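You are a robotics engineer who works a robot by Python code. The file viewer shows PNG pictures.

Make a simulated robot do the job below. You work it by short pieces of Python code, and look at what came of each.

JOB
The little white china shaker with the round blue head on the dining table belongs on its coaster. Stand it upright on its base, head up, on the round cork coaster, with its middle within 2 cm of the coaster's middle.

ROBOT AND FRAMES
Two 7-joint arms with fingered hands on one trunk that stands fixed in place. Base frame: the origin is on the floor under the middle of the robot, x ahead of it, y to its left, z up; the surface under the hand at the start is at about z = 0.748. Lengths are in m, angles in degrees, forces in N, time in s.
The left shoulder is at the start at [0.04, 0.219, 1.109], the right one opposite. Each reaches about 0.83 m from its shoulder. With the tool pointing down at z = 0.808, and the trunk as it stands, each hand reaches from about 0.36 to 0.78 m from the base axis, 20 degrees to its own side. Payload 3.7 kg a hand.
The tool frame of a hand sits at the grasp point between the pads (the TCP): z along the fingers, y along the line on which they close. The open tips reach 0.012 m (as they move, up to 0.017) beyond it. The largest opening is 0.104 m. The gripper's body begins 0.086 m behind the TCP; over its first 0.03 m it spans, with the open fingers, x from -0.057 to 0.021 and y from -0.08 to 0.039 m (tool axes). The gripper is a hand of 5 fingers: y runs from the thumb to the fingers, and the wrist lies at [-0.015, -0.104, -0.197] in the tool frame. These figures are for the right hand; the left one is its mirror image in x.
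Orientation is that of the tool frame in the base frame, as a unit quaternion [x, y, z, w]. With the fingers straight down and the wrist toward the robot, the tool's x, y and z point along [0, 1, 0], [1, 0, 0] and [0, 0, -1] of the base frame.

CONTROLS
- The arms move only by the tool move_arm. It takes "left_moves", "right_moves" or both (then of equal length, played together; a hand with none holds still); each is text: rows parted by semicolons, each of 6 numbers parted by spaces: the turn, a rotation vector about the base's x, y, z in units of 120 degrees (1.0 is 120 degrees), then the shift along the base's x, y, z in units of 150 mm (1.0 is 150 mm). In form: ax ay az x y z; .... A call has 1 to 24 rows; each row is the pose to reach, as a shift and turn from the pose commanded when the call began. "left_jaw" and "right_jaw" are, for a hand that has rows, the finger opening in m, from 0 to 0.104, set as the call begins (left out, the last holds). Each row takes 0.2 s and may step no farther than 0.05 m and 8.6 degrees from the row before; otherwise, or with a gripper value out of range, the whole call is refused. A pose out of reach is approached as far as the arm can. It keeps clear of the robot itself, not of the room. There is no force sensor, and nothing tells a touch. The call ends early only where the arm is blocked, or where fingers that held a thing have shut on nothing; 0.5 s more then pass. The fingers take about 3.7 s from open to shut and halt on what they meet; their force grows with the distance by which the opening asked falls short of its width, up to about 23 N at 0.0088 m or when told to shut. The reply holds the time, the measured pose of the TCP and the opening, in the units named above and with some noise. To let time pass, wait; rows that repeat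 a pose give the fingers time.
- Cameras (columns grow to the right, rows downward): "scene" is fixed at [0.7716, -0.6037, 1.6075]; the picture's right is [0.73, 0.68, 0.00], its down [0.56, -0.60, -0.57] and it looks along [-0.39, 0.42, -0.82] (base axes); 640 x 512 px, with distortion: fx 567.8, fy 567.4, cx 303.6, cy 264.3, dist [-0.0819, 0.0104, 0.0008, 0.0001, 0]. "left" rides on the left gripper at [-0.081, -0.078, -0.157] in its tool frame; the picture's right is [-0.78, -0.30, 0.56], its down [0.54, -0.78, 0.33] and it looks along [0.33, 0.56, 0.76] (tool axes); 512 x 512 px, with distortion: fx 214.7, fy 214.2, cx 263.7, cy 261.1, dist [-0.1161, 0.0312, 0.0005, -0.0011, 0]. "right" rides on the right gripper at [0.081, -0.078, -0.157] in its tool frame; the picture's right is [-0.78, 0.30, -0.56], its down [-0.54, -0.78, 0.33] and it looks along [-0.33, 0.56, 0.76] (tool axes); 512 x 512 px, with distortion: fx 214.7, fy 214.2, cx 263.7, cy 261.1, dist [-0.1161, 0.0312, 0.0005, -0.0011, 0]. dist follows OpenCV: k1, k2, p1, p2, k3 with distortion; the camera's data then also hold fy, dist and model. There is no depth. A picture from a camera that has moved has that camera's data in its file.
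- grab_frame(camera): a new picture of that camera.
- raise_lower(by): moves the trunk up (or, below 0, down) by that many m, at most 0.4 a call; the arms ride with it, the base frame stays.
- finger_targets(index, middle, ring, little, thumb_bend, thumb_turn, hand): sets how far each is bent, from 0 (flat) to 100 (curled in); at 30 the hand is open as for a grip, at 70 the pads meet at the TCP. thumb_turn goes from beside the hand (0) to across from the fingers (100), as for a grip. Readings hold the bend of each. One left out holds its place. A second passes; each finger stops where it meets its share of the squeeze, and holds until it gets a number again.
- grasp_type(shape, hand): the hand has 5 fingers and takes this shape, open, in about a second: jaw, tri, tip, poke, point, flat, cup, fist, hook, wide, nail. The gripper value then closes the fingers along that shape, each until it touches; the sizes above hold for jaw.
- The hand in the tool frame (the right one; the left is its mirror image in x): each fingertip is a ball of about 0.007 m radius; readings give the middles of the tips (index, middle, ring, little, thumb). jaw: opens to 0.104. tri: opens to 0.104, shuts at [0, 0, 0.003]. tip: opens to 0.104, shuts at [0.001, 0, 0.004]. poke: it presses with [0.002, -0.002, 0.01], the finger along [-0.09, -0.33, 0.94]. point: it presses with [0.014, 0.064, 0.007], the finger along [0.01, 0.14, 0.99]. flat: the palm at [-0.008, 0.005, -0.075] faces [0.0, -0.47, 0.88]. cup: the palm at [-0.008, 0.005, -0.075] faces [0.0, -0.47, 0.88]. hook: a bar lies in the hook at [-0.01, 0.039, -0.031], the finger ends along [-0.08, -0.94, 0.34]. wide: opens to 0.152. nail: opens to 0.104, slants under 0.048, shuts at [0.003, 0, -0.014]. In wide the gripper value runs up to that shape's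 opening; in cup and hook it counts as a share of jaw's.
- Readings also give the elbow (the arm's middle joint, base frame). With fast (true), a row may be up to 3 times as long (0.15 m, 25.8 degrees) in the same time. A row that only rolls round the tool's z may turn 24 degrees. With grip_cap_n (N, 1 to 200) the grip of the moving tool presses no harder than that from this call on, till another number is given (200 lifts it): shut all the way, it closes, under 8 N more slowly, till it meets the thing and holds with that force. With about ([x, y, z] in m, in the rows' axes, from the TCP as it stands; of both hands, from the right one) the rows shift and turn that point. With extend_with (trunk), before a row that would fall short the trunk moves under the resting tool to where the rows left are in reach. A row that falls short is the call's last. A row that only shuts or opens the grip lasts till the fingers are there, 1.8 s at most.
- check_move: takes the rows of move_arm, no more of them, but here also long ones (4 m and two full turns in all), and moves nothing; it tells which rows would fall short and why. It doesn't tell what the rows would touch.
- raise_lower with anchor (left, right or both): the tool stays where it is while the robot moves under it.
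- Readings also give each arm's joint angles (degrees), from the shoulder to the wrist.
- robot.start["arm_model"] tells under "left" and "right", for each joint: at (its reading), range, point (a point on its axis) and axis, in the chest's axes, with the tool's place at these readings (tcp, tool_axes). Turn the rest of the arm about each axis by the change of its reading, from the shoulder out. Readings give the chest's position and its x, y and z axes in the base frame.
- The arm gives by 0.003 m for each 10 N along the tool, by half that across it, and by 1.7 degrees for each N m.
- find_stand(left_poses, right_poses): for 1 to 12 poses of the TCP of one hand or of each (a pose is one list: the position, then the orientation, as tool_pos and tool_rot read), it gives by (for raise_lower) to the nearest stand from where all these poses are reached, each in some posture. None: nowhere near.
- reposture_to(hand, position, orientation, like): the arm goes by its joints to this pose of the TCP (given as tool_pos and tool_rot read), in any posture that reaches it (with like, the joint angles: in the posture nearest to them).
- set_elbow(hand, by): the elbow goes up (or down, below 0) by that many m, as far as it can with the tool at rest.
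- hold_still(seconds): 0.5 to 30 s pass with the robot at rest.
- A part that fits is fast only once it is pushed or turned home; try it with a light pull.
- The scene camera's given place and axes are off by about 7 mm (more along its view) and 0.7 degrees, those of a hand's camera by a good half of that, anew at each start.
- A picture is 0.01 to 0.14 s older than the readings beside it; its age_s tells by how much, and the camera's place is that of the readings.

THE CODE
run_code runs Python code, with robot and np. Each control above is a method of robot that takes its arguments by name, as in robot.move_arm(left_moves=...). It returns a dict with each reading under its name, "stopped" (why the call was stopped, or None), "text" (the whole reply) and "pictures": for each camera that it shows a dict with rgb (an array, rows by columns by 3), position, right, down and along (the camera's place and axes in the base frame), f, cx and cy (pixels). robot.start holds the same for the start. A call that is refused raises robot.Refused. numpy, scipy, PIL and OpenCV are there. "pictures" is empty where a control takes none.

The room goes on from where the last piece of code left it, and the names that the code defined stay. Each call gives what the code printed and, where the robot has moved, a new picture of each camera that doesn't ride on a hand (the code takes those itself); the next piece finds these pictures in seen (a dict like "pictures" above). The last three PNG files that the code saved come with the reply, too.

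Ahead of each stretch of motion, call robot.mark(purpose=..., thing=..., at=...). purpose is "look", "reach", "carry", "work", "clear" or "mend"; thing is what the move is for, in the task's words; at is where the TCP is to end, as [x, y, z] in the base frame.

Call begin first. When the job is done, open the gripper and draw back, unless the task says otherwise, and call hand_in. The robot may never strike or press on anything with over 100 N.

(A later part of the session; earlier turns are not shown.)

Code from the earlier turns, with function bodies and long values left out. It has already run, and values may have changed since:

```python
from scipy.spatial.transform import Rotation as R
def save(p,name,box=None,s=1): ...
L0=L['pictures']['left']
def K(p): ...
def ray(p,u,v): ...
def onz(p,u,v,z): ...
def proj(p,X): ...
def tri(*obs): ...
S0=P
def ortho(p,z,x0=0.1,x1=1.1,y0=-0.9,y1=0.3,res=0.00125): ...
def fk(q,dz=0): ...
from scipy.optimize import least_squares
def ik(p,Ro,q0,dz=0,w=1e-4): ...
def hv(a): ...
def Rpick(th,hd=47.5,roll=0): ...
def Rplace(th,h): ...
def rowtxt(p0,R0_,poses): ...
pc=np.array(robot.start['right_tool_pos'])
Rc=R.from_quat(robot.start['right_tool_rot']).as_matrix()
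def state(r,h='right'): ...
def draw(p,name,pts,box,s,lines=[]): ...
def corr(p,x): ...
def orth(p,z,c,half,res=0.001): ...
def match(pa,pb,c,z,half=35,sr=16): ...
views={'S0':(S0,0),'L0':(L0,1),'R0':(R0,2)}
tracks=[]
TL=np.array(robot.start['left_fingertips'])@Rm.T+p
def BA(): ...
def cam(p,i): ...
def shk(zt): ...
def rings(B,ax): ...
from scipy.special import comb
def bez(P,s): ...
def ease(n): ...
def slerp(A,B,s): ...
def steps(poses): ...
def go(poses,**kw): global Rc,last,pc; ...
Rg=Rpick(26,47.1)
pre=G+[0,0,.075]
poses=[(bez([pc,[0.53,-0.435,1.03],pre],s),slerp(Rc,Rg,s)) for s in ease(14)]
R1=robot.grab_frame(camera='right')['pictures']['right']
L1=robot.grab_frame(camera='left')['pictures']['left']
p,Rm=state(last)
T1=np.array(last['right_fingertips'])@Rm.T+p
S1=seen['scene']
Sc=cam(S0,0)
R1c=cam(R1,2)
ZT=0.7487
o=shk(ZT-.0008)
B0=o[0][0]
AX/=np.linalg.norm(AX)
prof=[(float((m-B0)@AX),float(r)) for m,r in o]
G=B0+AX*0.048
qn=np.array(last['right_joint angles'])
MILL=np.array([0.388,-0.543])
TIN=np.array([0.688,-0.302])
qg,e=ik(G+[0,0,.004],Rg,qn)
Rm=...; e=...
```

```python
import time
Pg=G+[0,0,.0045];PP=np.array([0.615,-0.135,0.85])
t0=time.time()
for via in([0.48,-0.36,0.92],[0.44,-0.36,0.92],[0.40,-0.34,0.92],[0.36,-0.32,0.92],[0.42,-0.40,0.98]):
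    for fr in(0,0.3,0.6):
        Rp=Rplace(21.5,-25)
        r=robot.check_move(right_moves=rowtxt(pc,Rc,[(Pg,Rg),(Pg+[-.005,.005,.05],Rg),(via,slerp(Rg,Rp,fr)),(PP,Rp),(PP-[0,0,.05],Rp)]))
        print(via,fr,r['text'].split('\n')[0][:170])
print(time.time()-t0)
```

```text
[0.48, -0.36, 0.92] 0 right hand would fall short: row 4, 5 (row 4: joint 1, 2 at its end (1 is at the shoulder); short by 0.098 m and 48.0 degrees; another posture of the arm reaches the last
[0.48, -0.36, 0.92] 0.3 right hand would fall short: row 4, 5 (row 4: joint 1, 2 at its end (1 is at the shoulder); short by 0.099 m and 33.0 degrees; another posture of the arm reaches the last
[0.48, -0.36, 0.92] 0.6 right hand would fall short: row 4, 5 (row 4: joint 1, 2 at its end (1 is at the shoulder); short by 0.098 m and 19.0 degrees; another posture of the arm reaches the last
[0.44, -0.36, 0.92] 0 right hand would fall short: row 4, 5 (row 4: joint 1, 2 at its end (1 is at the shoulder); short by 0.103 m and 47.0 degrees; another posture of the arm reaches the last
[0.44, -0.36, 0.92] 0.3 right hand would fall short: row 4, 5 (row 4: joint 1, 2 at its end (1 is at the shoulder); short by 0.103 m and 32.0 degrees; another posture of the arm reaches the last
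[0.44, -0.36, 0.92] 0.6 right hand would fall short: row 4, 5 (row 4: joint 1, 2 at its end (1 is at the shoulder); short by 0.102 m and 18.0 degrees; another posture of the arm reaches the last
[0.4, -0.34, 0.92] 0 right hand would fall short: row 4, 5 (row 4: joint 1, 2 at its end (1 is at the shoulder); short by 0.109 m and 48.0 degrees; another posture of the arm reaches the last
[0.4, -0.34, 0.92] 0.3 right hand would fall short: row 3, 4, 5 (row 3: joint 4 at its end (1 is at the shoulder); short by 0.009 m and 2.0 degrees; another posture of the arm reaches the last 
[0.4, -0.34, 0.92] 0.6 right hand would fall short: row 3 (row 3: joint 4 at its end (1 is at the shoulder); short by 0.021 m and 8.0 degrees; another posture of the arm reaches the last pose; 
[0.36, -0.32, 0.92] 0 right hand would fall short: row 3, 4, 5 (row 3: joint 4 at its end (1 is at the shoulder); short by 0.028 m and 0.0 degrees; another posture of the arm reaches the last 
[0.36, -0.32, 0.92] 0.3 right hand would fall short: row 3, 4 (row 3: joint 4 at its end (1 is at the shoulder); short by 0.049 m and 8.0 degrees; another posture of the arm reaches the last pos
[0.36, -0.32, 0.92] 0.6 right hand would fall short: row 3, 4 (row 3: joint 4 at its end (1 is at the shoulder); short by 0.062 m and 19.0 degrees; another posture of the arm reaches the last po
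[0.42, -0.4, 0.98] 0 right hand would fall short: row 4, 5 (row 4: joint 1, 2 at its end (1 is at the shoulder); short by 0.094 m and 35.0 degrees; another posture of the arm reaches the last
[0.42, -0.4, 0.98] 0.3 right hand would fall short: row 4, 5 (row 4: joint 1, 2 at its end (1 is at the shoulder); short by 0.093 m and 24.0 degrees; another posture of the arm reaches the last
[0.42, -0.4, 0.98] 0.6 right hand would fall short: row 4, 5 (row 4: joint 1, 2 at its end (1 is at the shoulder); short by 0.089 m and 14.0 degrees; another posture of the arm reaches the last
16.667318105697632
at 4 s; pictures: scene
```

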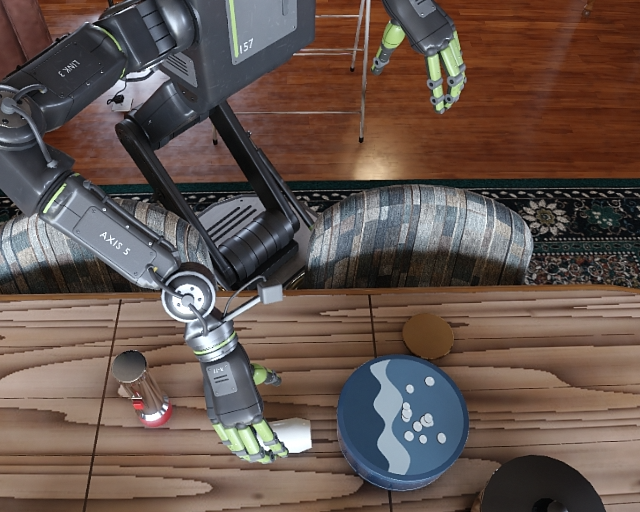

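```python
CAMC=np.array([0.081,-0.078,-0.157])-0.016*np.array([-0.33,0.56,0.76])
axT=Rg.T@AX;BT=Rg.T@(B0-Pg)
def body(q):
    t,Rm,pts=fk(q)
    loc=[(CAMC,.022),([-.015,-.104,-.197],.05),([-.015,-.06,-.14],.035),([-.035,-.02,-.095],.028),([0,-.02,-.095],.028),([-.04,.02,-.06],.02),([.005,.02,-.06],.02),([-.045,.04,-.025],.013),([.008,.04,-.015],.013),([0,-.04,-.06],.018),([0,-.035,0],.012),([-.01,.03,.005],.012)]+[(BT+axT*s,r) for s,r in[(.015,.026),(.06,.023),(.092,.02)]]
    out=[(Rm@np.array(c)+t,r) for c,r in loc]+[(pts[3]+(pts[5]-pts[3])*s,.05) for s in np.linspace(0,.85,7)]
    return np.array([c for c,r in out]),np.array([r for c,r in out]),t
def dcyl(C,r,c,rad,top): return (np.hypot((np.linalg.norm(C[:,:2]-c,axis=1)-rad).clip(0),(C[:,2]-top).clip(0))-r).min()
pl,Rl=state(robot.start,'left');LH=np.array(list(TL)+[pl+[-.03,0,.07],L0['position']])
def clear(qs):
    o=[];T=[]
    for q in qs:
        C,r,t=body(q);T.append(t)
        o.append([dcyl(C,r,MILL,.027,.921),dcyl(C,r,TIN,.097,.826),(C[:,2]-r).min()-ZT,(np.linalg.norm(C[:,None]-LH,axis=2)-r[:,None]).min()-.02])
    T=np.array(T);return np.min(o,0).round(3),T
for via in([0.52,-0.36,0.93],[0.50,-0.33,0.93],[0.48,-0.34,0.92],[0.46,-0.34,0.92],[0.52,-0.30,0.96],[0.54,-0.30,1.0]):
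    for fr in(0,0.3,0.6):
        Rp=Rplace(21.5,-25);Rv=slerp(Rg,Rp,fr)
        ok=robot.check_move(right_moves=rowtxt(pc,Rc,[(Pg,Rg),(Pg+[-.005,.005,.05],Rg),(via,Rv)]))['text'][:12]
        ql,e=ik(np.array(via),Rv,qn);qp,e2=ik(np.array([0.612,-0.133,0.87]),Rp,[50,40,-70,100,0,-45,0])
        c,T=clear([ql+(qp-ql)*s for s in np.linspace(0,1,21)])
        print(via,fr,ok,ql.round(),round(e,3),c,'zmin',T[:,2].min().round(3),'ymin',T[:,1].min().round(3),'len',(np.linalg.norm(np.diff(T,axis=0),axis=1).sum()+np.linalg.norm(via-Pg)).round(3))
```

```text
[0.52, -0.36, 0.93] 0 every row is [-41. 113.  28. 114.  55. -47. 113.] 0.0 [-0.001 -0.012 -0.017  0.13 ] zmin 0.784 ymin -0.49 len 0.787
[0.52, -0.36, 0.93] 0.3 every row is [-41. 115.  24. 121.  29. -48.  98.] 0.0 [ 0.019 -0.012 -0.005  0.13 ] zmin 0.8 ymin -0.498 len 0.785
[0.52, -0.36, 0.93] 0.6 every row is [-42. 112.  19. 124.   2. -45.  79.] 0.0 [ 0.037 -0.011  0.004  0.13 ] zmin 0.811 ymin -0.493 len 0.762
[0.5, -0.33, 0.93] 0 every row is [-41. 113.  30. 121.  51. -52. 119.] 0.0 [ 0.015 -0.012 -0.007  0.13 ] zmin 0.794 ymin -0.469 len 0.784
[0.5, -0.33, 0.93] 0.3 every row is [-42. 116.  26. 127.  27. -55. 103.] 0.0 [ 0.028 -0.012  0.003  0.13 ] zmin 0.807 ymin -0.481 len 0.799
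[0.5, -0.33, 0.93] 0.6 every row is [-43. 115.  19. 131.   2. -53.  82.] 0.0 [ 0.037 -0.009  0.009  0.13 ] zmin 0.815 ymin -0.481 len 0.79
[0.48, -0.34, 0.92] 0 every row is [-40. 107.  29. 124.  49. -54. 116.] 0.0 [ 0.026 -0.008 -0.005  0.13 ] zmin 0.795 ymin -0.447 len 0.722
[0.48, -0.34, 0.92] 0.3 every row is [-41. 110.  24. 130.  24. -56.  99.] 0.0 [ 0.034 -0.01   0.003  0.13 ] zmin 0.807 ymin -0.459 len 0.733
[0.48, -0.34, 0.92] 0.6 every row is [-41. 108.  17. 133.  -1. -53.  77.] 0.0 [ 0.051 -0.005  0.009  0.13 ] zmin 0.816 ymin -0.457 len 0.719
[0.46, -0.34, 0.92] 0 every row is [-40. 101.  32. 128.  48. -59. 113.] 0.0 [ 0.041 -0.003  0.     0.13 ] zmin 0.8 ymin -0.427 len 0.691
[0.46, -0.34, 0.92] 0.3 every row is [-40. 104.  25. 134.  24. -59.  95.] 0.0 [ 0.045 -0.003  0.008  0.13 ] zmin 0.812 ymin -0.436 len 0.697
[0.46, -0.34, 0.92] 0.6 every row is [-42.  99.  20. 137.   1. -54.  67.] 0.0 [0.066 0.001 0.013 0.13 ] zmin 0.819 ymin -0.429 len 0.675
[0.52, -0.3, 0.96] 0 every row is [-40. 122.  33. 119.  58. -52. 122.] 0.0 [ 0.016 -0.012 -0.002  0.13 ] zmin 0.8 ymin -0.491 len 0.905
[0.52, -0.3, 0.96] 0.3 every row is [-41. 126.  28. 125.  35. -55. 106.] 0.0 [ 0.029 -0.012  0.008  0.125] zmin 0.813 ymin -0.504 len 0.923
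[0.52, -0.3, 0.96] 0.6 every row is [-41. 126.  23. 129.  10. -54.  86.] 0.0 [ 0.029 -0.011  0.016  0.13 ] zmin 0.822 ymin -0.504 len 0.917
[0.54, -0.3, 1.0] 0 every row is [-37. 125.  34. 113.  68. -52. 115.] 0.0 [ 0.016 -0.016 -0.     0.13 ] zmin 0.803 ymin -0.513 len 0.998
[0.54, -0.3, 1.0] 0.3 every row is [-35. 130.  28. 120.  45. -51. 101.] 0.0 [ 0.03  -0.014  0.013  0.128] zmin 0.818 ymin -0.52 len 1.0
[0.54, -0.3, 1.0] 0.6 every row is [-35. 130.  22. 125.  19. -48.  83.] 0.0 [ 0.036 -0.017  0.023  0.13 ] zmin 0.83 ymin -0.516 len 0.981
at 4 s; pictures: scene
```

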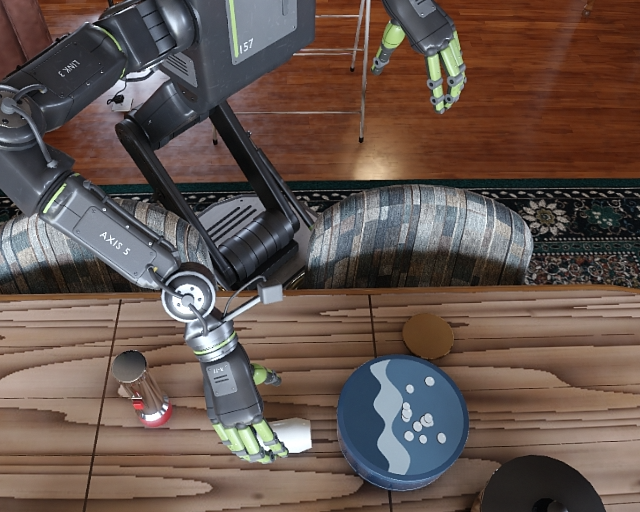

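```python
res=[];PE=np.array([0.62,-0.135,0.83]);Rp=Rplace(21.5,-25)
Vs=[];Es=[]
for via in([0.50,-0.38,0.92],[0.48,-0.36,0.92],[0.48,-0.38,0.90],[0.47,-0.36,0.95],[0.50,-0.37,0.96],[0.46,-0.37,0.92],[0.48,-0.36,0.98]):
    for fr in(0.2,0.45,0.7):
        q,e=ik(np.array(via),slerp(Rg,Rp,fr),qn)
        if e<.01:Vs.append((via,fr,q))
for E in([0.55,-0.24,0.93],[0.55,-0.24,0.97],[0.58,-0.18,0.93],[0.58,-0.18,0.97],[0.52,-0.22,0.92],[0.52,-0.27,0.95],[0.56,-0.15,0.92]):
    for fr in(0.8,1):
        for like in([50,40,-70,100,0,-45,0],[100,60,-110,110,20,-50,0]):
            q,e=ik(np.array(E),slerp(Rg,Rp,fr),like)
            if e<.01:Es.append((E,fr,q))
for via,f1,ql in Vs:
    for E,f2,qp in Es:
        c,T=clear([ql+(qp-ql)*s for s in np.linspace(0,1,13)])
        ln=np.linalg.norm(np.diff(T,axis=0),axis=1).sum()+np.linalg.norm(via-Pg)+np.linalg.norm(E-PE)
        sink=min(via[2],E[2])-T[:,2].min()
        if c.min()>.04 and sink<.045:res.append((round(ln,3),via,f1,ql.round().tolist(),E,f2,qp.round().tolist(),c.tolist(),round(sink,3)))
res.sort(key=lambda r:r[0]);print(len(res))
for r in res[:16]:print(*r)
```

```text
359
0.52 [0.48, -0.38, 0.9] 0.7 [-53.0, 92.0, 29.0, 128.0, -7.0, -39.0, 53.0] [0.52, -0.27, 0.95] 1 [92.0, 74.0, -109.0, 130.0, 0.0, -42.0, 14.0] [0.109, 0.077, 0.096, 0.186] 0.0
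0.521 [0.48, -0.38, 0.9] 0.7 [-53.0, 92.0, 29.0, 128.0, -7.0, -39.0, 53.0] [0.52, -0.27, 0.95] 1 [53.0, 74.0, -66.0, 130.0, 8.0, -43.0, -2.0] [0.105, 0.081, 0.096, 0.186] 0.0
0.529 [0.46, -0.37, 0.92] 0.7 [-57.0, 86.0, 39.0, 134.0, 1.0, -41.0, 43.0] [0.52, -0.27, 0.95] 1 [53.0, 74.0, -66.0, 130.0, 8.0, -43.0, -2.0] [0.116, 0.085, 0.112, 0.186] 0.002
0.535 [0.48, -0.38, 0.9] 0.7 [-53.0, 92.0, 29.0, 128.0, -7.0, -39.0, 53.0] [0.52, -0.27, 0.95] 0.8 [90.0, 70.0, -104.0, 131.0, 5.0, -56.0, 36.0] [0.104, 0.077, 0.096, 0.183] 0.001
0.535 [0.46, -0.37, 0.92] 0.7 [-57.0, 86.0, 39.0, 134.0, 1.0, -41.0, 43.0] [0.52, -0.27, 0.95] 1 [92.0, 74.0, -109.0, 130.0, 0.0, -42.0, 14.0] [0.121, 0.084, 0.107, 0.186] 0.007
0.542 [0.48, -0.38, 0.9] 0.7 [-53.0, 92.0, 29.0, 128.0, -7.0, -39.0, 53.0] [0.55, -0.24, 0.93] 1 [87.0, 65.0, -106.0, 124.0, -3.0, -45.0, 18.0] [0.099, 0.049, 0.074, 0.172] 0.02
0.542 [0.48, -0.38, 0.9] 0.7 [-53.0, 92.0, 29.0, 128.0, -7.0, -39.0, 53.0] [0.52, -0.27, 0.95] 0.8 [50.0, 68.0, -58.0, 131.0, 9.0, -58.0, 18.0] [0.097, 0.081, 0.096, 0.183] 0.0
0.543 [0.5, -0.38, 0.92] 0.7 [-43.0, 97.0, 21.0, 126.0, -3.0, -39.0, 55.0] [0.52, -0.27, 0.95] 1 [53.0, 74.0, -66.0, 130.0, 8.0, -43.0, -2.0] [0.102, 0.082, 0.114, 0.186] 0.0
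0.543 [0.48, -0.36, 0.92] 0.7 [-46.0, 95.0, 25.0, 132.0, -2.0, -44.0, 53.0] [0.52, -0.27, 0.95] 1 [53.0, 74.0, -66.0, 130.0, 8.0, -43.0, -2.0] [0.112, 0.085, 0.115, 0.186] 0.0
0.543 [0.48, -0.38, 0.9] 0.7 [-53.0, 92.0, 29.0, 128.0, -7.0, -39.0, 53.0] [0.52, -0.22, 0.92] 1 [85.0, 64.0, -108.0, 130.0, -7.0, -53.0, 20.0] [0.1, 0.069, 0.071, 0.159] 0.024
0.544 [0.48, -0.36, 0.92] 0.7 [-46.0, 95.0, 25.0, 132.0, -2.0, -44.0, 53.0] [0.52, -0.27, 0.95] 1 [92.0, 74.0, -109.0, 130.0, 0.0, -42.0, 14.0] [0.115, 0.082, 0.109, 0.186] 0.005
0.544 [0.48, -0.38, 0.9] 0.7 [-53.0, 92.0, 29.0, 128.0, -7.0, -39.0, 53.0] [0.52, -0.22, 0.92] 1 [50.0, 63.0, -67.0, 130.0, 0.0, -52.0, -1.0] [0.094, 0.066, 0.078, 0.159] 0.015
0.545 [0.48, -0.38, 0.9] 0.45 [-45.0, 97.0, 25.0, 128.0, 10.0, -49.0, 77.0] [0.52, -0.27, 0.95] 1 [53.0, 74.0, -66.0, 130.0, 8.0, -43.0, -2.0] [0.087, 0.082, 0.101, 0.186] 0.0
0.545 [0.46, -0.37, 0.92] 0.45 [-48.0, 91.0, 34.0, 133.0, 16.0, -53.0, 68.0] [0.52, -0.27, 0.95] 1 [53.0, 74.0, -66.0, 130.0, 8.0, -43.0, -2.0] [0.098, 0.086, 0.112, 0.186] 0.004
0.545 [0.46, -0.37, 0.92] 0.45 [-48.0, 91.0, 34.0, 133.0, 16.0, -53.0, 68.0] [0.52, -0.27, 0.95] 1 [92.0, 74.0, -109.0, 130.0, 0.0, -42.0, 14.0] [0.099, 0.084, 0.109, 0.186] 0.009
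0.546 [0.48, -0.38, 0.9] 0.7 [-53.0, 92.0, 29.0, 128.0, -7.0, -39.0, 53.0] [0.55, -0.24, 0.93] 1 [53.0, 64.0, -67.0, 124.0, 6.0, -46.0, -4.0] [0.091, 0.048, 0.083, 0.172] 0.011
at 4 s; pictures: none, as the robot has not moved
```

```python
def camM(p):
    M=np.stack([p['right'],p['down'],p['along']],1);U,_,Vt=np.linalg.svd(M);return U@Vt
fr=[robot.grab_frame(camera='right')['pictures']['right'] for i in range(5)]
p,Rm=state(last)
est=np.array([f['position']-Rm@np.array([0.081,-0.078,-0.157]) for f in fr]);print(est,p,G)
pc=p.copy();Rc=slerp(Rc,Rm,.5)
Pg=G+[0.0007,-0.0003,.0025]
poses=[(pc+(Pg-pc)*s,slerp(Rc,Rg,s)) for s in ease(6)]
robot.mark(purpose='reach',thing='white china shaker',at=[float(v) for v in Pg])
go(poses,right_jaw=0.075)
R2=robot.grab_frame(camera='right')['pictures']['right']
p,Rm=state(last);T2=np.array(last['right_fingertips'])@Rm.T+p;print(T2)
draw(cam(R2,2),'a.png',T2,(140,200,360,420),5,rings(B0,AX))
if last['stopped'] is None and np.linalg.norm(p-Pg)<.003:
    go([(Pg,Rg)],right_jaw=0.036,grip_cap_n=15)
    R3=robot.grab_frame(camera='right')['pictures']['right'];st3=last
    p,Rm=state(last);T3=np.array(last['right_fingertips'])@Rm.T+p;print(T3)
    draw(cam(R3,2),'b.png',T3,(140,200,360,420),5,rings(B0,AX))
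```

```text
[[ 0.5625 -0.4371  0.85  ]
 [ 0.5625 -0.4371  0.85  ]
 [ 0.5625 -0.4371  0.85  ]
 [ 0.5625 -0.4371  0.85  ]
 [ 0.5625 -0.4371  0.85  ]] [ 0.5615 -0.4392  0.8497] [ 0.5643 -0.4407  0.7717]
{'stopped': None, 'clock': 5.6, 'right_tool_pos': [0.5644, -0.44, 0.7736], 'right_tool_rot': [0.893, 0.389, 0.206, -0.092], 'right_grip_width': 0.0768, 'right_shape': 'jaw', 'right_bend': [41.0, 41.0, 41.0, 41.0, 40.0, 99.0], 'right_fingertips': [[0.0055, 0.0438, 0.0039], [-0.0111, 0.044, 0.0039], [-0.0267, 0.0455, -0.0009], [-0.0422, 0.0464, -0.0139], [-0.0001, -0.0453, 0.0049]], 'right_joint angles': [-67.0, 129.8, 14.0, 87.1, 11.8, -17.3, 165.4], 'right_elbow': [0.2387, -0.4589, 1.1728], "right joints allow a turn about the tool's z of": [20.0, 0.0], 'chest position': [0.0009, -0.0022, 1.1148]}
err [-0.0006  0.001  -0.0006] [0.2171 0.1147 0.0304]
[[ 0.601  -0.4649  0.7723]
 [ 0.591  -0.476   0.765 ]
 [ 0.5811 -0.4888  0.7625]
 [ 0.5684 -0.5038  0.7673]
 [ 0.5326 -0.4077  0.7693]]
{'stopped': None, 'clock': 7.9, 'right_tool_pos': [0.5652, -0.4413, 0.7735], 'right_tool_rot': [0.893, 0.389, 0.206, -0.092], 'right_grip_width': 0.0394, 'right_shape': 'jaw', 'right_bend': [55.0, 56.0, 58.0, 59.0, 55.0, 100.0], 'right_fingertips': [[0.0055, 0.0265, 0.0039], [-0.0111, 0.0259, 0.0042], [-0.0279, 0.0231, 0.0014], [-0.0431, 0.0232, -0.0118], [-0.0009, -0.0311, 0.0035]], 'right_joint angles': [-67.2, 129.8, 14.1, 86.8, 11.9, -17.1, 165.2], 'right_elbow': [0.2387, -0.4589, 1.1728], "right joints allow a turn about the tool's z of": [20.0, 0.0], 'chest position': [0.001, -0.0021, 1.1147]}
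err [ 0.0002 -0.0003 -0.0007] [0.2171 0.1147 0.0304]
[[ 0.5891 -0.4544  0.7723]
 [ 0.5786 -0.4649  0.7647]
 [ 0.5655 -0.4749  0.7599]
 [ 0.5523 -0.4892  0.7651]
 [ 0.5429 -0.4196  0.7701]]
at 8 s; pictures: scene, a.png, b.png
```

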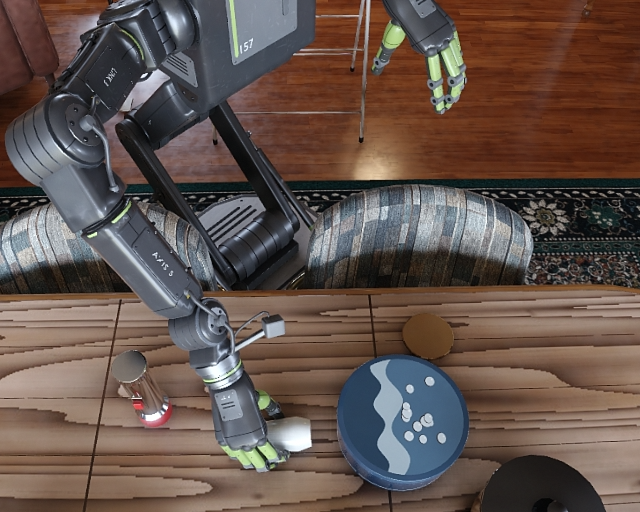

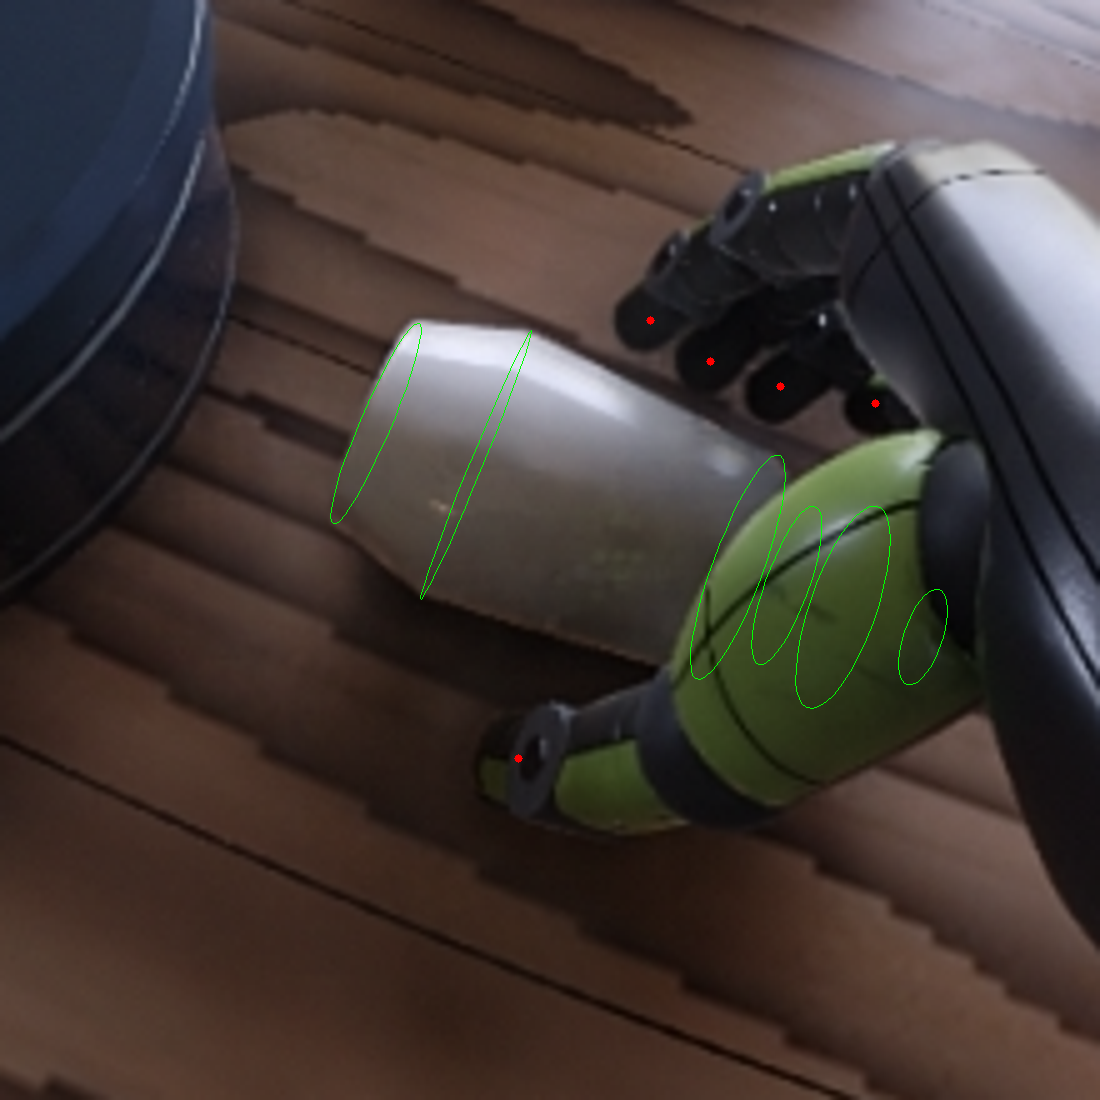

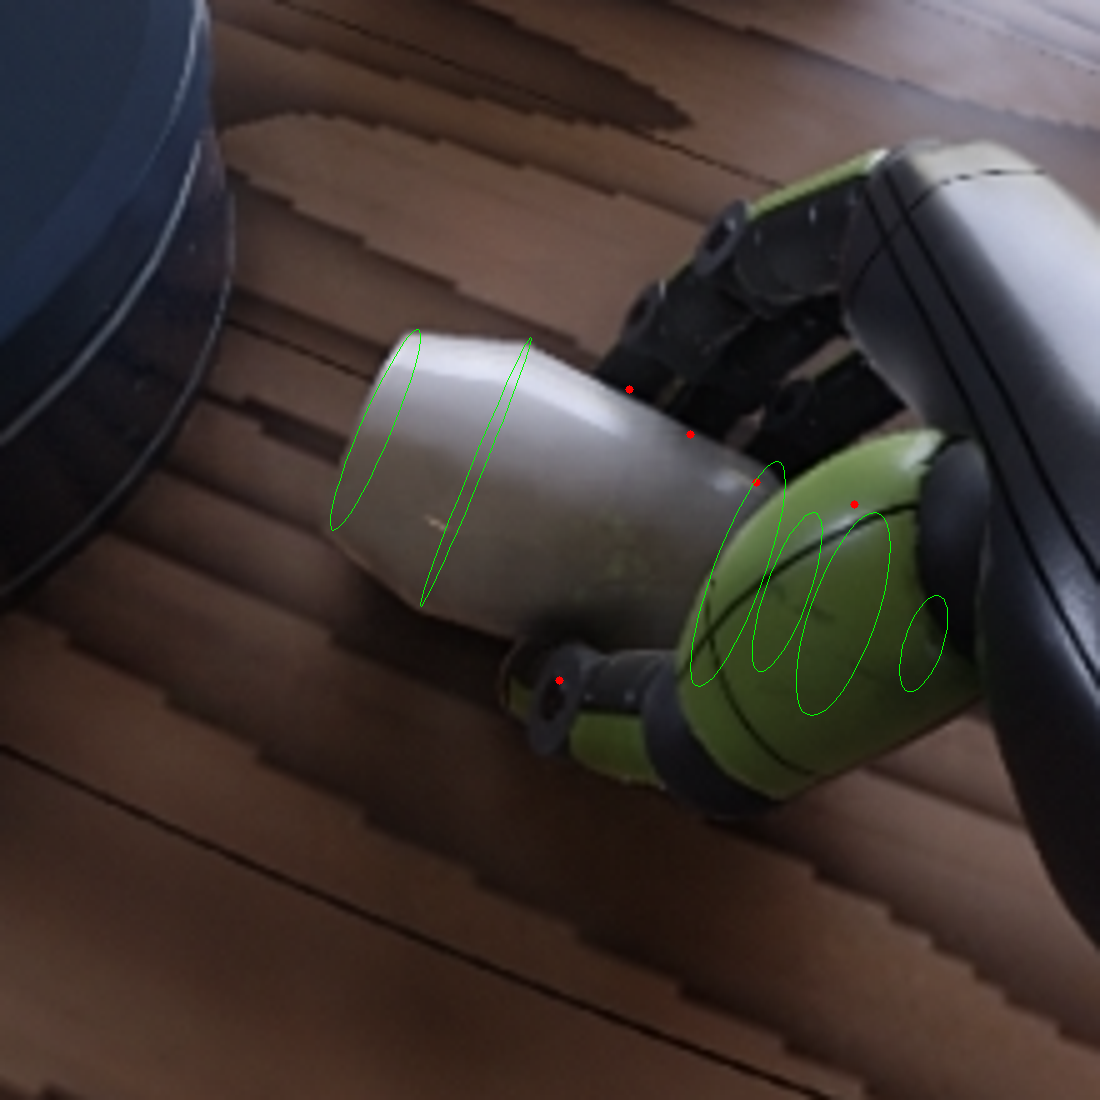

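```python
qn=np.array(last['right_joint angles'])
def liftpath(V,f,n=14):
    return [(bez([pc,pc+[0,0,.09],V],s),slerp(Rc,Rp,f*(max(0,s-.08)/.92)**1.2)) for s in ease(n)]
for V,f in(([0.48,-0.38,0.90],.7),([0.48,-0.38,0.90],1),([0.49,-0.37,0.92],.8),([0.47,-0.37,0.88],1),([0.46,-0.36,0.88],.85)):
    ps=liftpath(V,f,18 if f>.8 else 15);q=qn;qs=[]
    for p,Rm in ps:q,e=ik(p,Rm,q);qs.append(q)
    print(V,f,steps(ps),clear(qs[5:])[0],q.round(),robot.check_move(right_moves=rowtxt(pc,Rc,ps))['text'].split('\n')[0][:150])
    print('    on:',robot.check_move(right_moves=rowtxt(pc,Rc,ps+[(PP,Rp),(PP-[0,0,.05],Rp)]))['text'].split('\n')[0][:150])
```

```text
[0.48, -0.38, 0.9] 0.7 (np.float64(0.016684225331154892), np.float64(10.611330063001722)) [0.068 0.034 0.048 0.254] [-40. 142. -15. 128. -32. -60. 122.] every row is in reach
    on: right hand would fall short: row 16, 17 (row 16: joint 1, 2 at its end (1 is at the shoulder); short by 0.105 m and 14.0 degrees; another posture of t
[0.48, -0.38, 0.9] 1 (np.float64(0.013935108303600393), np.float64(12.626620359078355)) [0.059 0.032 0.035 0.241] [-46. 147. -23. 124. -53. -69. 102.] every row is in reach
    on: right hand would fall short: row 19, 20 (row 19: joint 1, 2 at its end (1 is at the shoulder); short by 0.102 m and 0.0 degrees; another posture of th
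[0.49, -0.37, 0.92] 0.8 (np.float64(0.018250247461145622), np.float64(12.127234357716262)) [0.071 0.032 0.049 0.238] [-39. 146. -17. 128. -36. -61. 116.] every row is in reach
    on: right hand would fall short: row 16, 17 (row 16: joint 1, 2 at its end (1 is at the shoulder); short by 0.095 m and 8.0 degrees; another posture of th
[0.47, -0.37, 0.88] 1 (np.float64(0.014055568689932414), np.float64(12.626620359078355)) [0.058 0.032 0.034 0.236] [-51. 147. -21. 125. -51. -73.  99.] every row is in reach
    on: right hand would fall short: row 19, 20 (row 19: joint 1, 2 at its end (1 is at the shoulder); short by 0.11 m and 0.0 degrees; another posture of the
[0.46, -0.36, 0.88] 0.85 (np.float64(0.015444461246037383), np.float64(10.732627305216594)) [0.058 0.032 0.035 0.237] [-49. 146. -17. 130. -40. -74. 110.] every row is in reach
    on: right hand would fall short: row 19, 20 (row 19: joint 1, 2 at its end (1 is at the shoulder); short by 0.115 m and 9.0 degrees; another posture of th
at 8 s; pictures: scene
```

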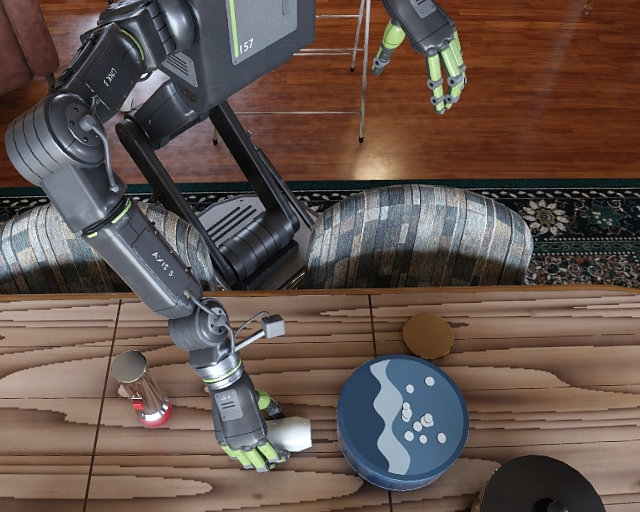

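```python
res=[];Vs=[];Es=[]
for via in([0.48,-0.38,0.90],[0.48,-0.36,0.92],[0.47,-0.36,0.95],[0.49,-0.39,0.95],[0.46,-0.37,0.92],[0.48,-0.38,0.98]):
    for f in(0.2,0.45,0.7):
        q=qn
        for p,Rm in liftpath(via,f,10):q,e=ik(p,Rm,q)
        if e<.01:Vs.append((via,f,q))
for E in([0.55,-0.24,0.97],[0.52,-0.22,0.94],[0.52,-0.27,0.95],[0.55,-0.18,0.95],[0.54,-0.2,0.99]):
    for like in([50,40,-70,100,0,-45,0],[100,60,-110,110,20,-50,0]):
        q,e=ik(np.array(E),Rp,like)
        if e<.01:Es.append((E,1,q))
for via,f1,ql in Vs:
    for E,f2,qp in Es:
        c,T=clear([ql+(qp-ql)*s for s in np.linspace(0,1,13)])
        ln=np.linalg.norm(np.diff(T,axis=0),axis=1).sum()+np.linalg.norm(via-Pg)+np.linalg.norm(E-PE)
        sink=min(via[2],E[2])-T[:,2].min()
        if c.min()>.03 and sink<.05:res.append((round(ln,3),via,f1,ql.round().tolist(),E,qp.round().tolist(),c.tolist(),round(sink,3),T[:,1].min().round(3)))
res.sort(key=lambda r:r[0]);print(len(res))
for r in res[:16]:print(*r)
```

```text
11
0.76 [0.47, -0.36, 0.95] 0.2 [-21.0, 146.0, -12.0, 129.0, 13.0, -32.0, 155.0] [0.52, -0.27, 0.95] [53.0, 74.0, -66.0, 130.0, 8.0, -43.0, -2.0] [0.037, 0.086, 0.111, 0.18] 0.034 -0.457
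0.782 [0.48, -0.38, 0.98] 0.2 [-16.0, 147.0, -14.0, 125.0, 18.0, -24.0, 149.0] [0.52, -0.27, 0.95] [53.0, 74.0, -66.0, 130.0, 8.0, -43.0, -2.0] [0.041, 0.086, 0.114, 0.176] 0.031 -0.466
0.797 [0.47, -0.36, 0.95] 0.2 [-21.0, 146.0, -12.0, 129.0, 13.0, -32.0, 155.0] [0.55, -0.24, 0.97] [59.0, 65.0, -66.0, 126.0, 15.0, -49.0, -8.0] [0.037, 0.078, 0.116, 0.154] 0.031 -0.466
0.797 [0.48, -0.38, 0.98] 0.45 [-18.0, 147.0, -16.0, 130.0, -7.0, -37.0, 140.0] [0.52, -0.27, 0.95] [53.0, 74.0, -66.0, 130.0, 8.0, -43.0, -2.0] [0.031, 0.087, 0.121, 0.186] 0.023 -0.477
0.811 [0.48, -0.38, 0.98] 0.45 [-18.0, 147.0, -16.0, 130.0, -7.0, -37.0, 140.0] [0.52, -0.22, 0.94] [53.0, 64.0, -67.0, 132.0, 5.0, -53.0, -3.0] [0.031, 0.078, 0.103, 0.147] 0.031 -0.474
0.815 [0.48, -0.38, 0.98] 0.2 [-16.0, 147.0, -14.0, 125.0, 18.0, -24.0, 149.0] [0.55, -0.24, 0.97] [59.0, 65.0, -66.0, 126.0, 15.0, -49.0, -8.0] [0.04, 0.078, 0.119, 0.154] 0.046 -0.474
0.826 [0.47, -0.36, 0.95] 0.2 [-21.0, 146.0, -12.0, 129.0, 13.0, -32.0, 155.0] [0.54, -0.2, 0.99] [62.0, 58.0, -65.0, 130.0, 16.0, -59.0, -9.0] [0.038, 0.086, 0.119, 0.108] 0.028 -0.46
0.836 [0.48, -0.38, 0.98] 0.45 [-18.0, 147.0, -16.0, 130.0, -7.0, -37.0, 140.0] [0.55, -0.24, 0.97] [59.0, 65.0, -66.0, 126.0, 15.0, -49.0, -8.0] [0.032, 0.08, 0.126, 0.154] 0.038 -0.487
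0.861 [0.47, -0.36, 0.95] 0.45 [-24.0, 147.0, -13.0, 133.0, -7.0, -46.0, 140.0] [0.54, -0.2, 0.99] [62.0, 58.0, -65.0, 130.0, 16.0, -59.0, -9.0] [0.031, 0.088, 0.124, 0.108] 0.021 -0.476
0.863 [0.48, -0.38, 0.98] 0.45 [-18.0, 147.0, -16.0, 130.0, -7.0, -37.0, 140.0] [0.54, -0.2, 0.99] [62.0, 58.0, -65.0, 130.0, 16.0, -59.0, -9.0] [0.039, 0.089, 0.133, 0.108] 0.042 -0.481
0.898 [0.48, -0.38, 0.98] 0.7 [-21.0, 147.0, -20.0, 132.0, -30.0, -47.0, 125.0] [0.54, -0.2, 0.99] [62.0, 58.0, -65.0, 130.0, 16.0, -59.0, -9.0] [0.032, 0.09, 0.135, 0.108] 0.038 -0.496
at 8 s; pictures: none, as the robot has not moved
```

```python
Rv=slerp(Rc,Rp,.7)
def f(x):
    q=np.r_[x[0],90,x[1:6]];t,Rq,_=fk(q)
    return np.r_[(t-[x[6],-0.375,0.90])*10,R.from_matrix(Rq@Rv.T).as_rotvec()*3,(x[0]+21)*.01]
s=least_squares(f,[-21,0,128,0,-40,50,.48]);print(s.x,s.cost)
V=np.array([s.x[6],-0.375,0.90])
n=18;w=np.minimum(np.minimum(np.arange(1,n+1),np.arange(n,0,-1)),4.);ss=np.cumsum(w)/w.sum()
ps=[(bez([pc,pc+[0,0,.10],V],u),slerp(Rc,Rv,(max(0,u-.08)/.92)**1.15)) for u in ss]
chk=robot.check_move(right_moves=rowtxt(pc,Rc,ps))['text'];print(V,steps(ps),chk)
if chk.startswith('every') and steps(ps)[1]<8.5 and .44<V[0]<.51:
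    robot.mark(purpose='carry',thing='white china shaker',at=[0.622,-0.135,0.80])
    go(ps)
    R4=robot.grab_frame(camera='right')['pictures']['right'];L4=robot.grab_frame(camera='left')['pictures']['left']
    save(R4,'a.png',(140,200,360,420),5);save(L4,'l.png',s=2)
```

```text
[-21.      -2.6362 130.1644  -6.7443 -40.2139  51.765    0.4713] 1.5518579356737548e-20
[ 0.4713 -0.375   0.9   ] (np.float64(0.01406671802755351), np.float64(7.572839328263018)) every row is in reach
right fingertips at the last pose, as now bent (base frame): [[0.493, -0.357, 0.902], [0.496, -0.37, 0.912], [0.496, -0.383, 0.924], [0.492, -0.388, 0.943], [0.45, -0.393, 0.886]]
{'stopped': None, 'clock': 12.0, 'right_tool_pos': [0.4715, -0.3746, 0.8992], 'right_tool_rot': [0.476, 0.783, -0.02, 0.4], 'right_grip_width': 0.0386, 'right_shape': 'jaw', 'right_bend': [54.0, 56.0, 60.0, 60.0, 54.0, 100.0], 'right_fingertips': [[0.0055, 0.0265, 0.0039], [-0.0108, 0.0249, 0.0042], [-0.0282, 0.0197, 0.0002], [-0.0426, 0.0218, -0.0126], [-0.0009, -0.0311, 0.0035]], 'right_joint angles': [-36.5, 129.8, -10.9, 130.4, -29.2, -56.0, 107.6], 'right_elbow': [0.1765, -0.4621, 1.2583], "right joints allow a turn about the tool's z of": [80.0, -290.0], 'chest position': [0.0013, -0.0022, 1.1138]}
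err [ 0.0002  0.0004 -0.0008] [ 0.1525  0.1178 -0.2402]
at 12 s; pictures: scene, a.png, l.png
```

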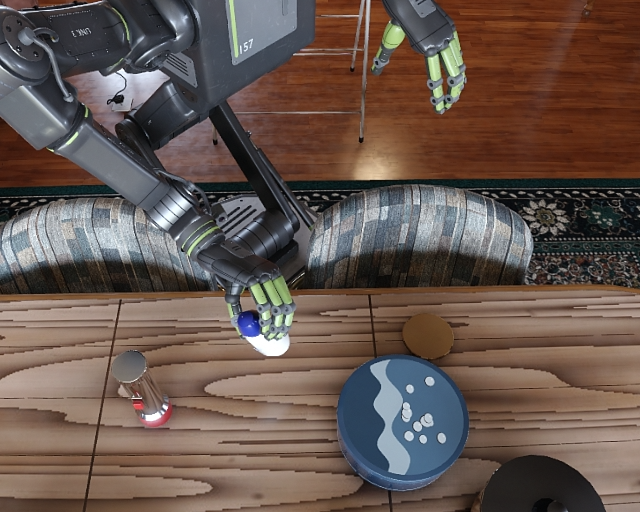

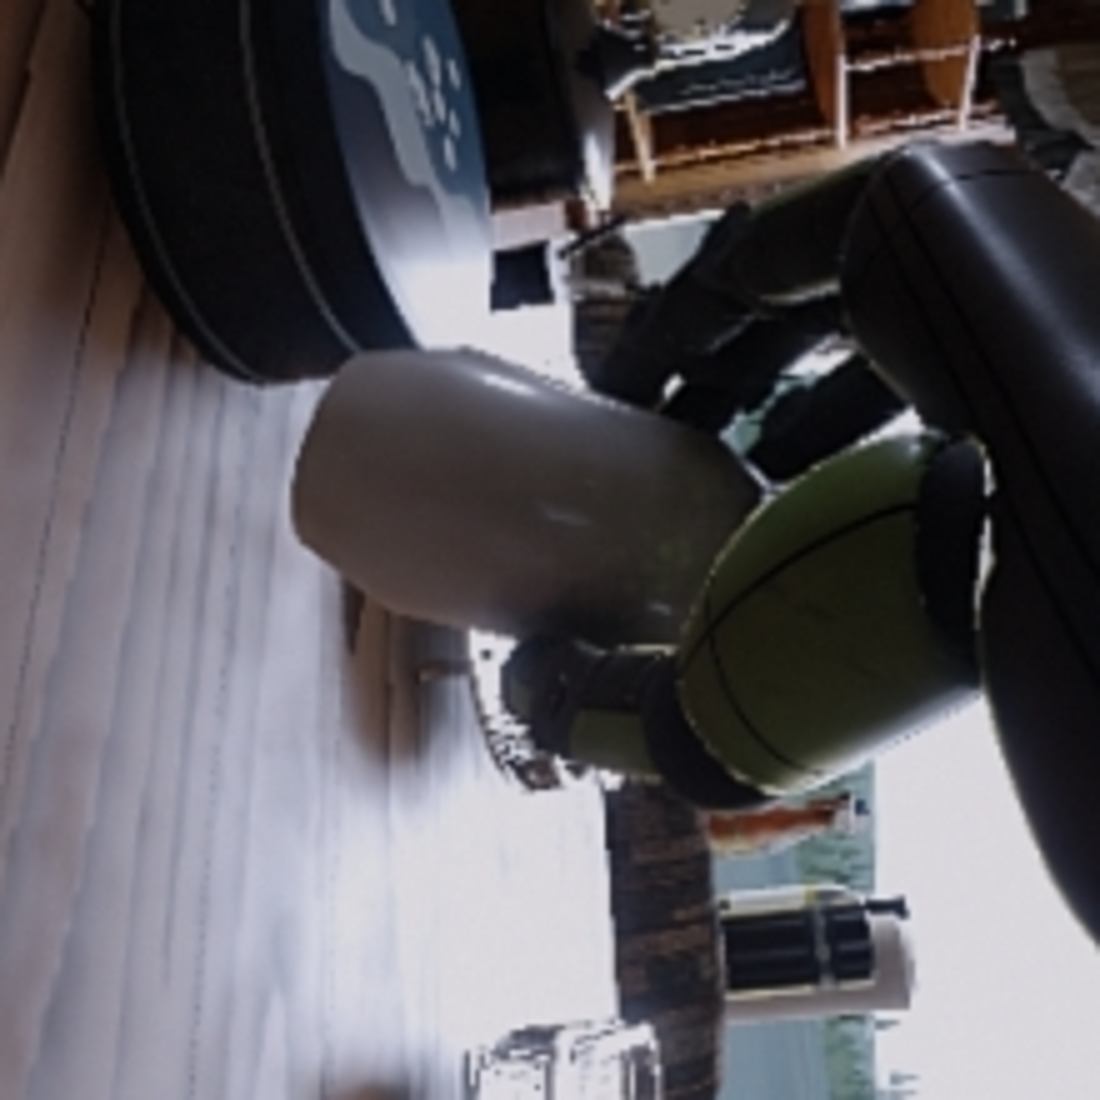

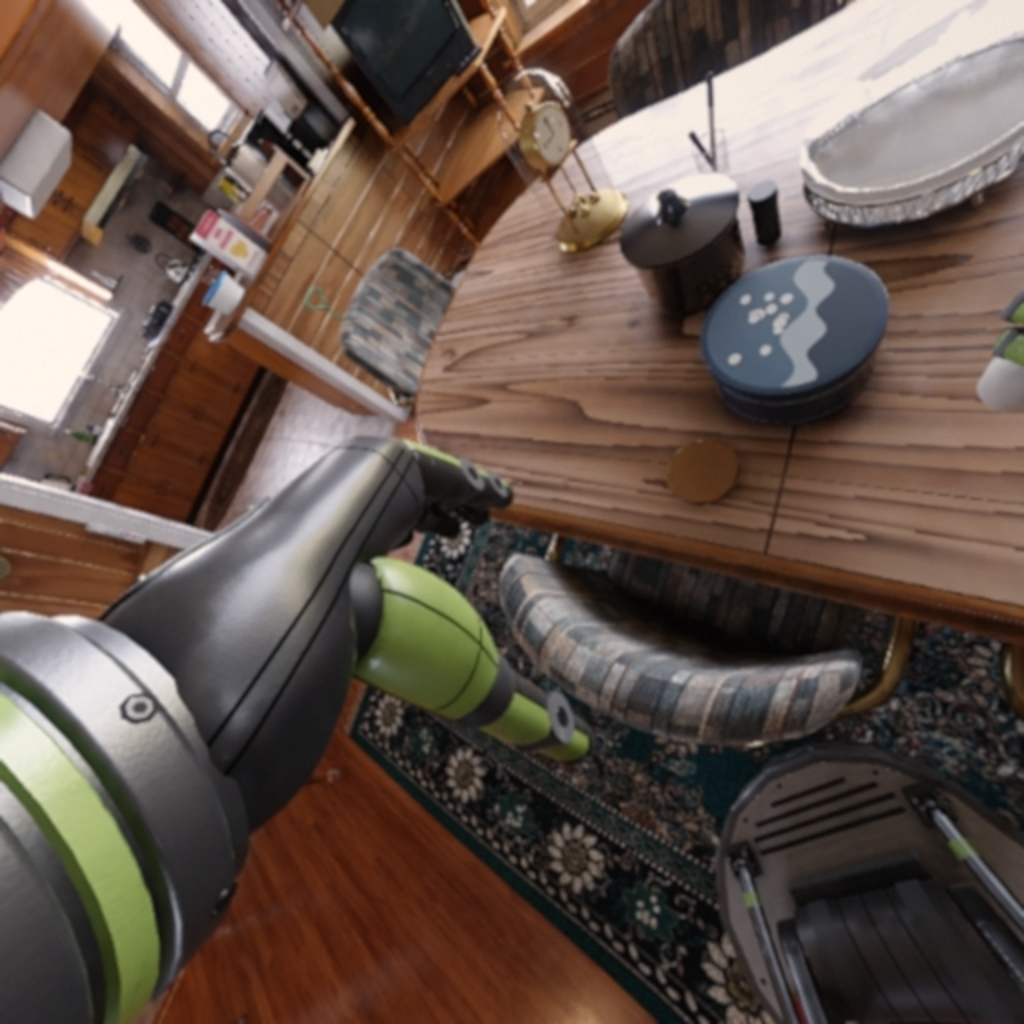

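```python
S4=seen['scene'];st4=last
p3,Rm3=state(st3);axT=Rm3.T@AX;BT=Rm3.T@(B0-p3)
p,Rm=state(st4);rg=rings(p+Rm@BT,Rm@axT)
R4b=robot.grab_frame(camera='right')['pictures']['right']
def bright(p,g=.55):
    q=dict(p);q['rgb']=(255*(np.asarray(p['rgb'])/255.)**g);return q
T4=np.array(last['right_fingertips'])@Rm.T+p
draw(cam(S4,0),'s.png',T4,(220,280,310,370),11,rg);draw(bright(cam(R4b,2)),'a.png',T4,(185,245,325,365),8,rg)
print(axT,BT)
```

```text
[-0.9295  0.0017 -0.3689] [ 0.0436 -0.0012  0.0192]
at 12 s; pictures: s.png, a.png
```

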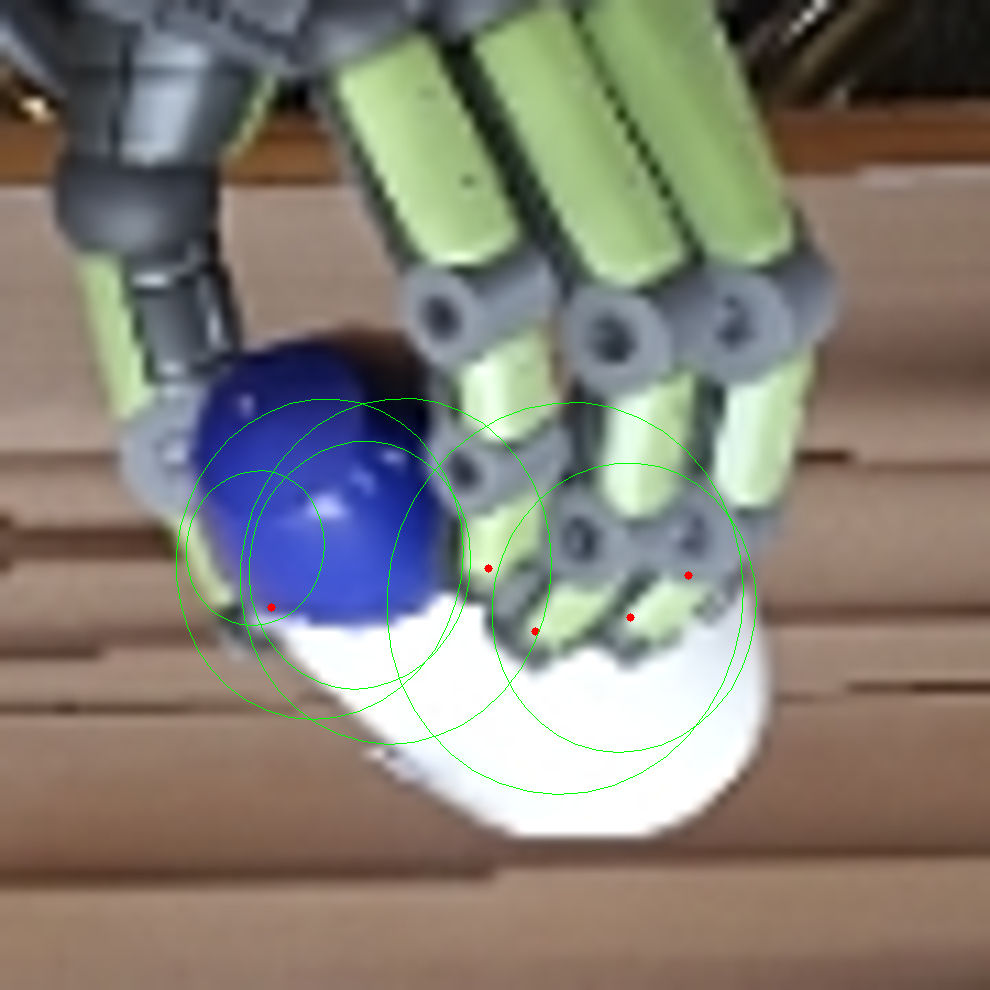

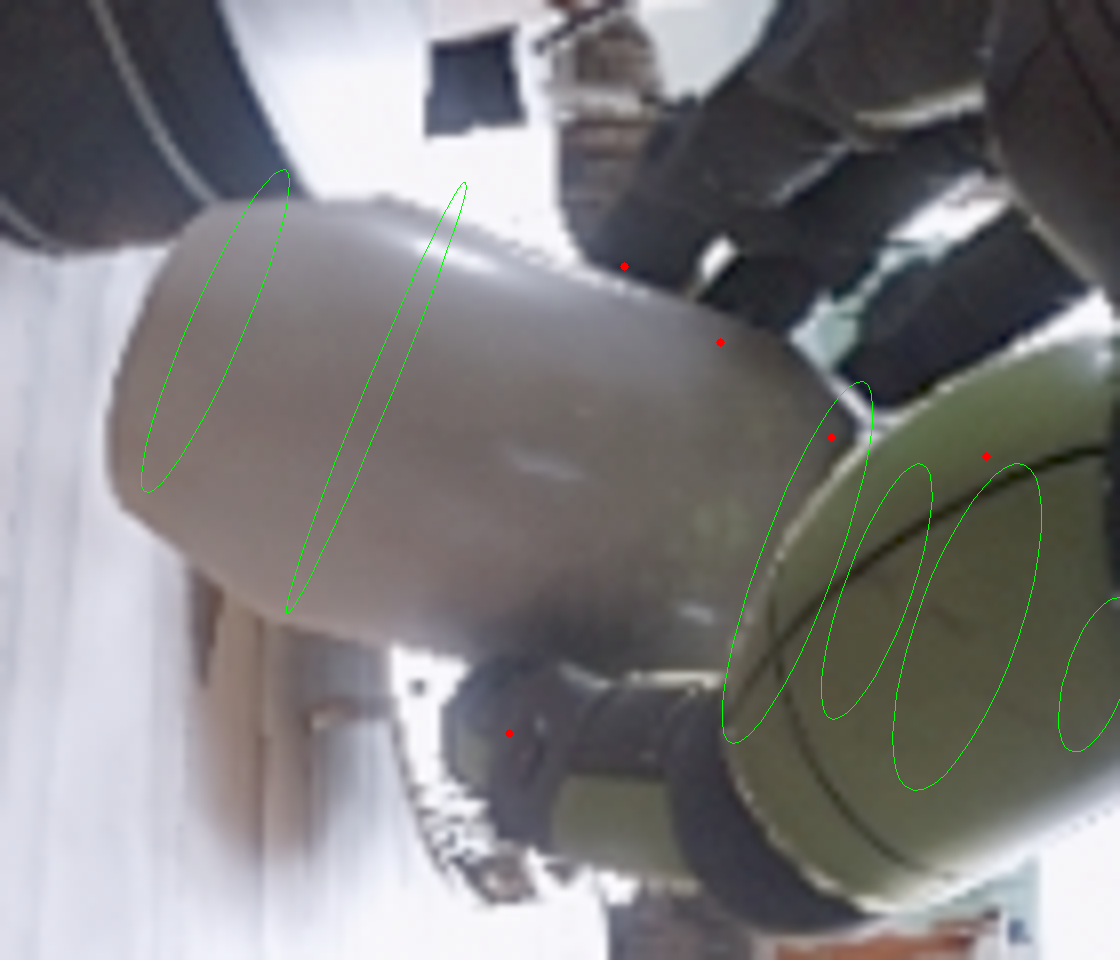

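```python
PS=np.array(prof);SS=np.unique(np.r_[np.linspace(0,PS[-1,0],160),PS[:,0]]);RS=np.interp(SS,PS[:,0],PS[:,1])
from scipy.spatial import ConvexHull
def sd(p,B,ax,uv):
    rg=[proj(p,r) for r in rings(B,ax)];d=[]
    for a,b in zip(rg,rg[1:]):
        E=ConvexHull(np.r_[a,b]).equations;d.append((uv@E[:,:2].T+E[:,2]).max(1))
    return np.min(d,0)
def px(pts,box,s): return (np.array(pts,float)+.5)/s+np.array(box[:2])-.5
def fit(obs,B,ax):
    e1=np.cross(ax,[.3,.5,.1]);e1/=np.linalg.norm(e1);e2=np.cross(ax,e1)
    def un(x):
        a=ax+x[3]*e1+x[4]*e2;return B+x[:3],a/np.linalg.norm(a)
    s=least_squares(lambda x:np.concatenate([sd(c,*un(x),uv) for c,uv in obs]),np.zeros(5),x_scale=[.01,.01,.01,.1,.1],loss='soft_l1')
    print('rms',np.sqrt((s.fun**2).mean()));return un(s.x)
uS=px([(197,450),(215,390),(260,350),(320,342),(215,530),(255,595),(330,695),(420,775),(510,832),(590,840),(660,830),(730,785),(768,705),(757,620)],(220,280),11)
uR=px([(205,207),(160,260),(122,350),(105,430),(120,505),(190,558),(270,610),(390,644),(460,657),(660,672),(710,672),(300,198),(390,197),(500,240),(620,282),(720,315),(835,400)],(185,245),8)
B4,A4=fit([(cam(S4,0),uS),(cam(R4b,2),uR)],p+Rm@BT,Rm@axT)
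BT4,axT4=Rm.T@(B4-p),Rm.T@A4;print(BT4,axT4,np.degrees(np.arctan2(-axT4[2],-axT4[0])),A4)
for t in np.array(last['right_fingertips']):
    s=(t-BT4)@axT4;v=t-BT4-s*axT4;print(round(s,4),v,round(np.linalg.norm(v)-np.interp(s,PS[:,0],PS[:,1]),4))
rg=rings(B4,A4)
draw(cam(S4,0),'s.png',T4,(220,280,310,370),9,rg);draw(bright(cam(R4b,2)),'a.png',T4,(185,245,325,365),6,rg);draw(cam(L4,1),'l.png',T4,(452,160,512,220),10,rg)
```

```text
rms 1.2857602472447143
[ 0.0421 -0.0003  0.0328] [-0.7998 -0.0202 -0.5999] 36.874553950032244 [-0.1983 -0.3472  0.9166]
0.046 [ 0.0002  0.0277 -0.0012] 0.0036
0.0589 [-0.0058  0.0264  0.0068] 0.0048
0.0753 [-0.01    0.0215  0.0127] 0.0074
0.0945 [-0.0091  0.024   0.0113] 0.0092
0.0526 [-0.001  -0.0298  0.0023] 0.0063
at 12 s; pictures: s.png, a.png, l.png
```

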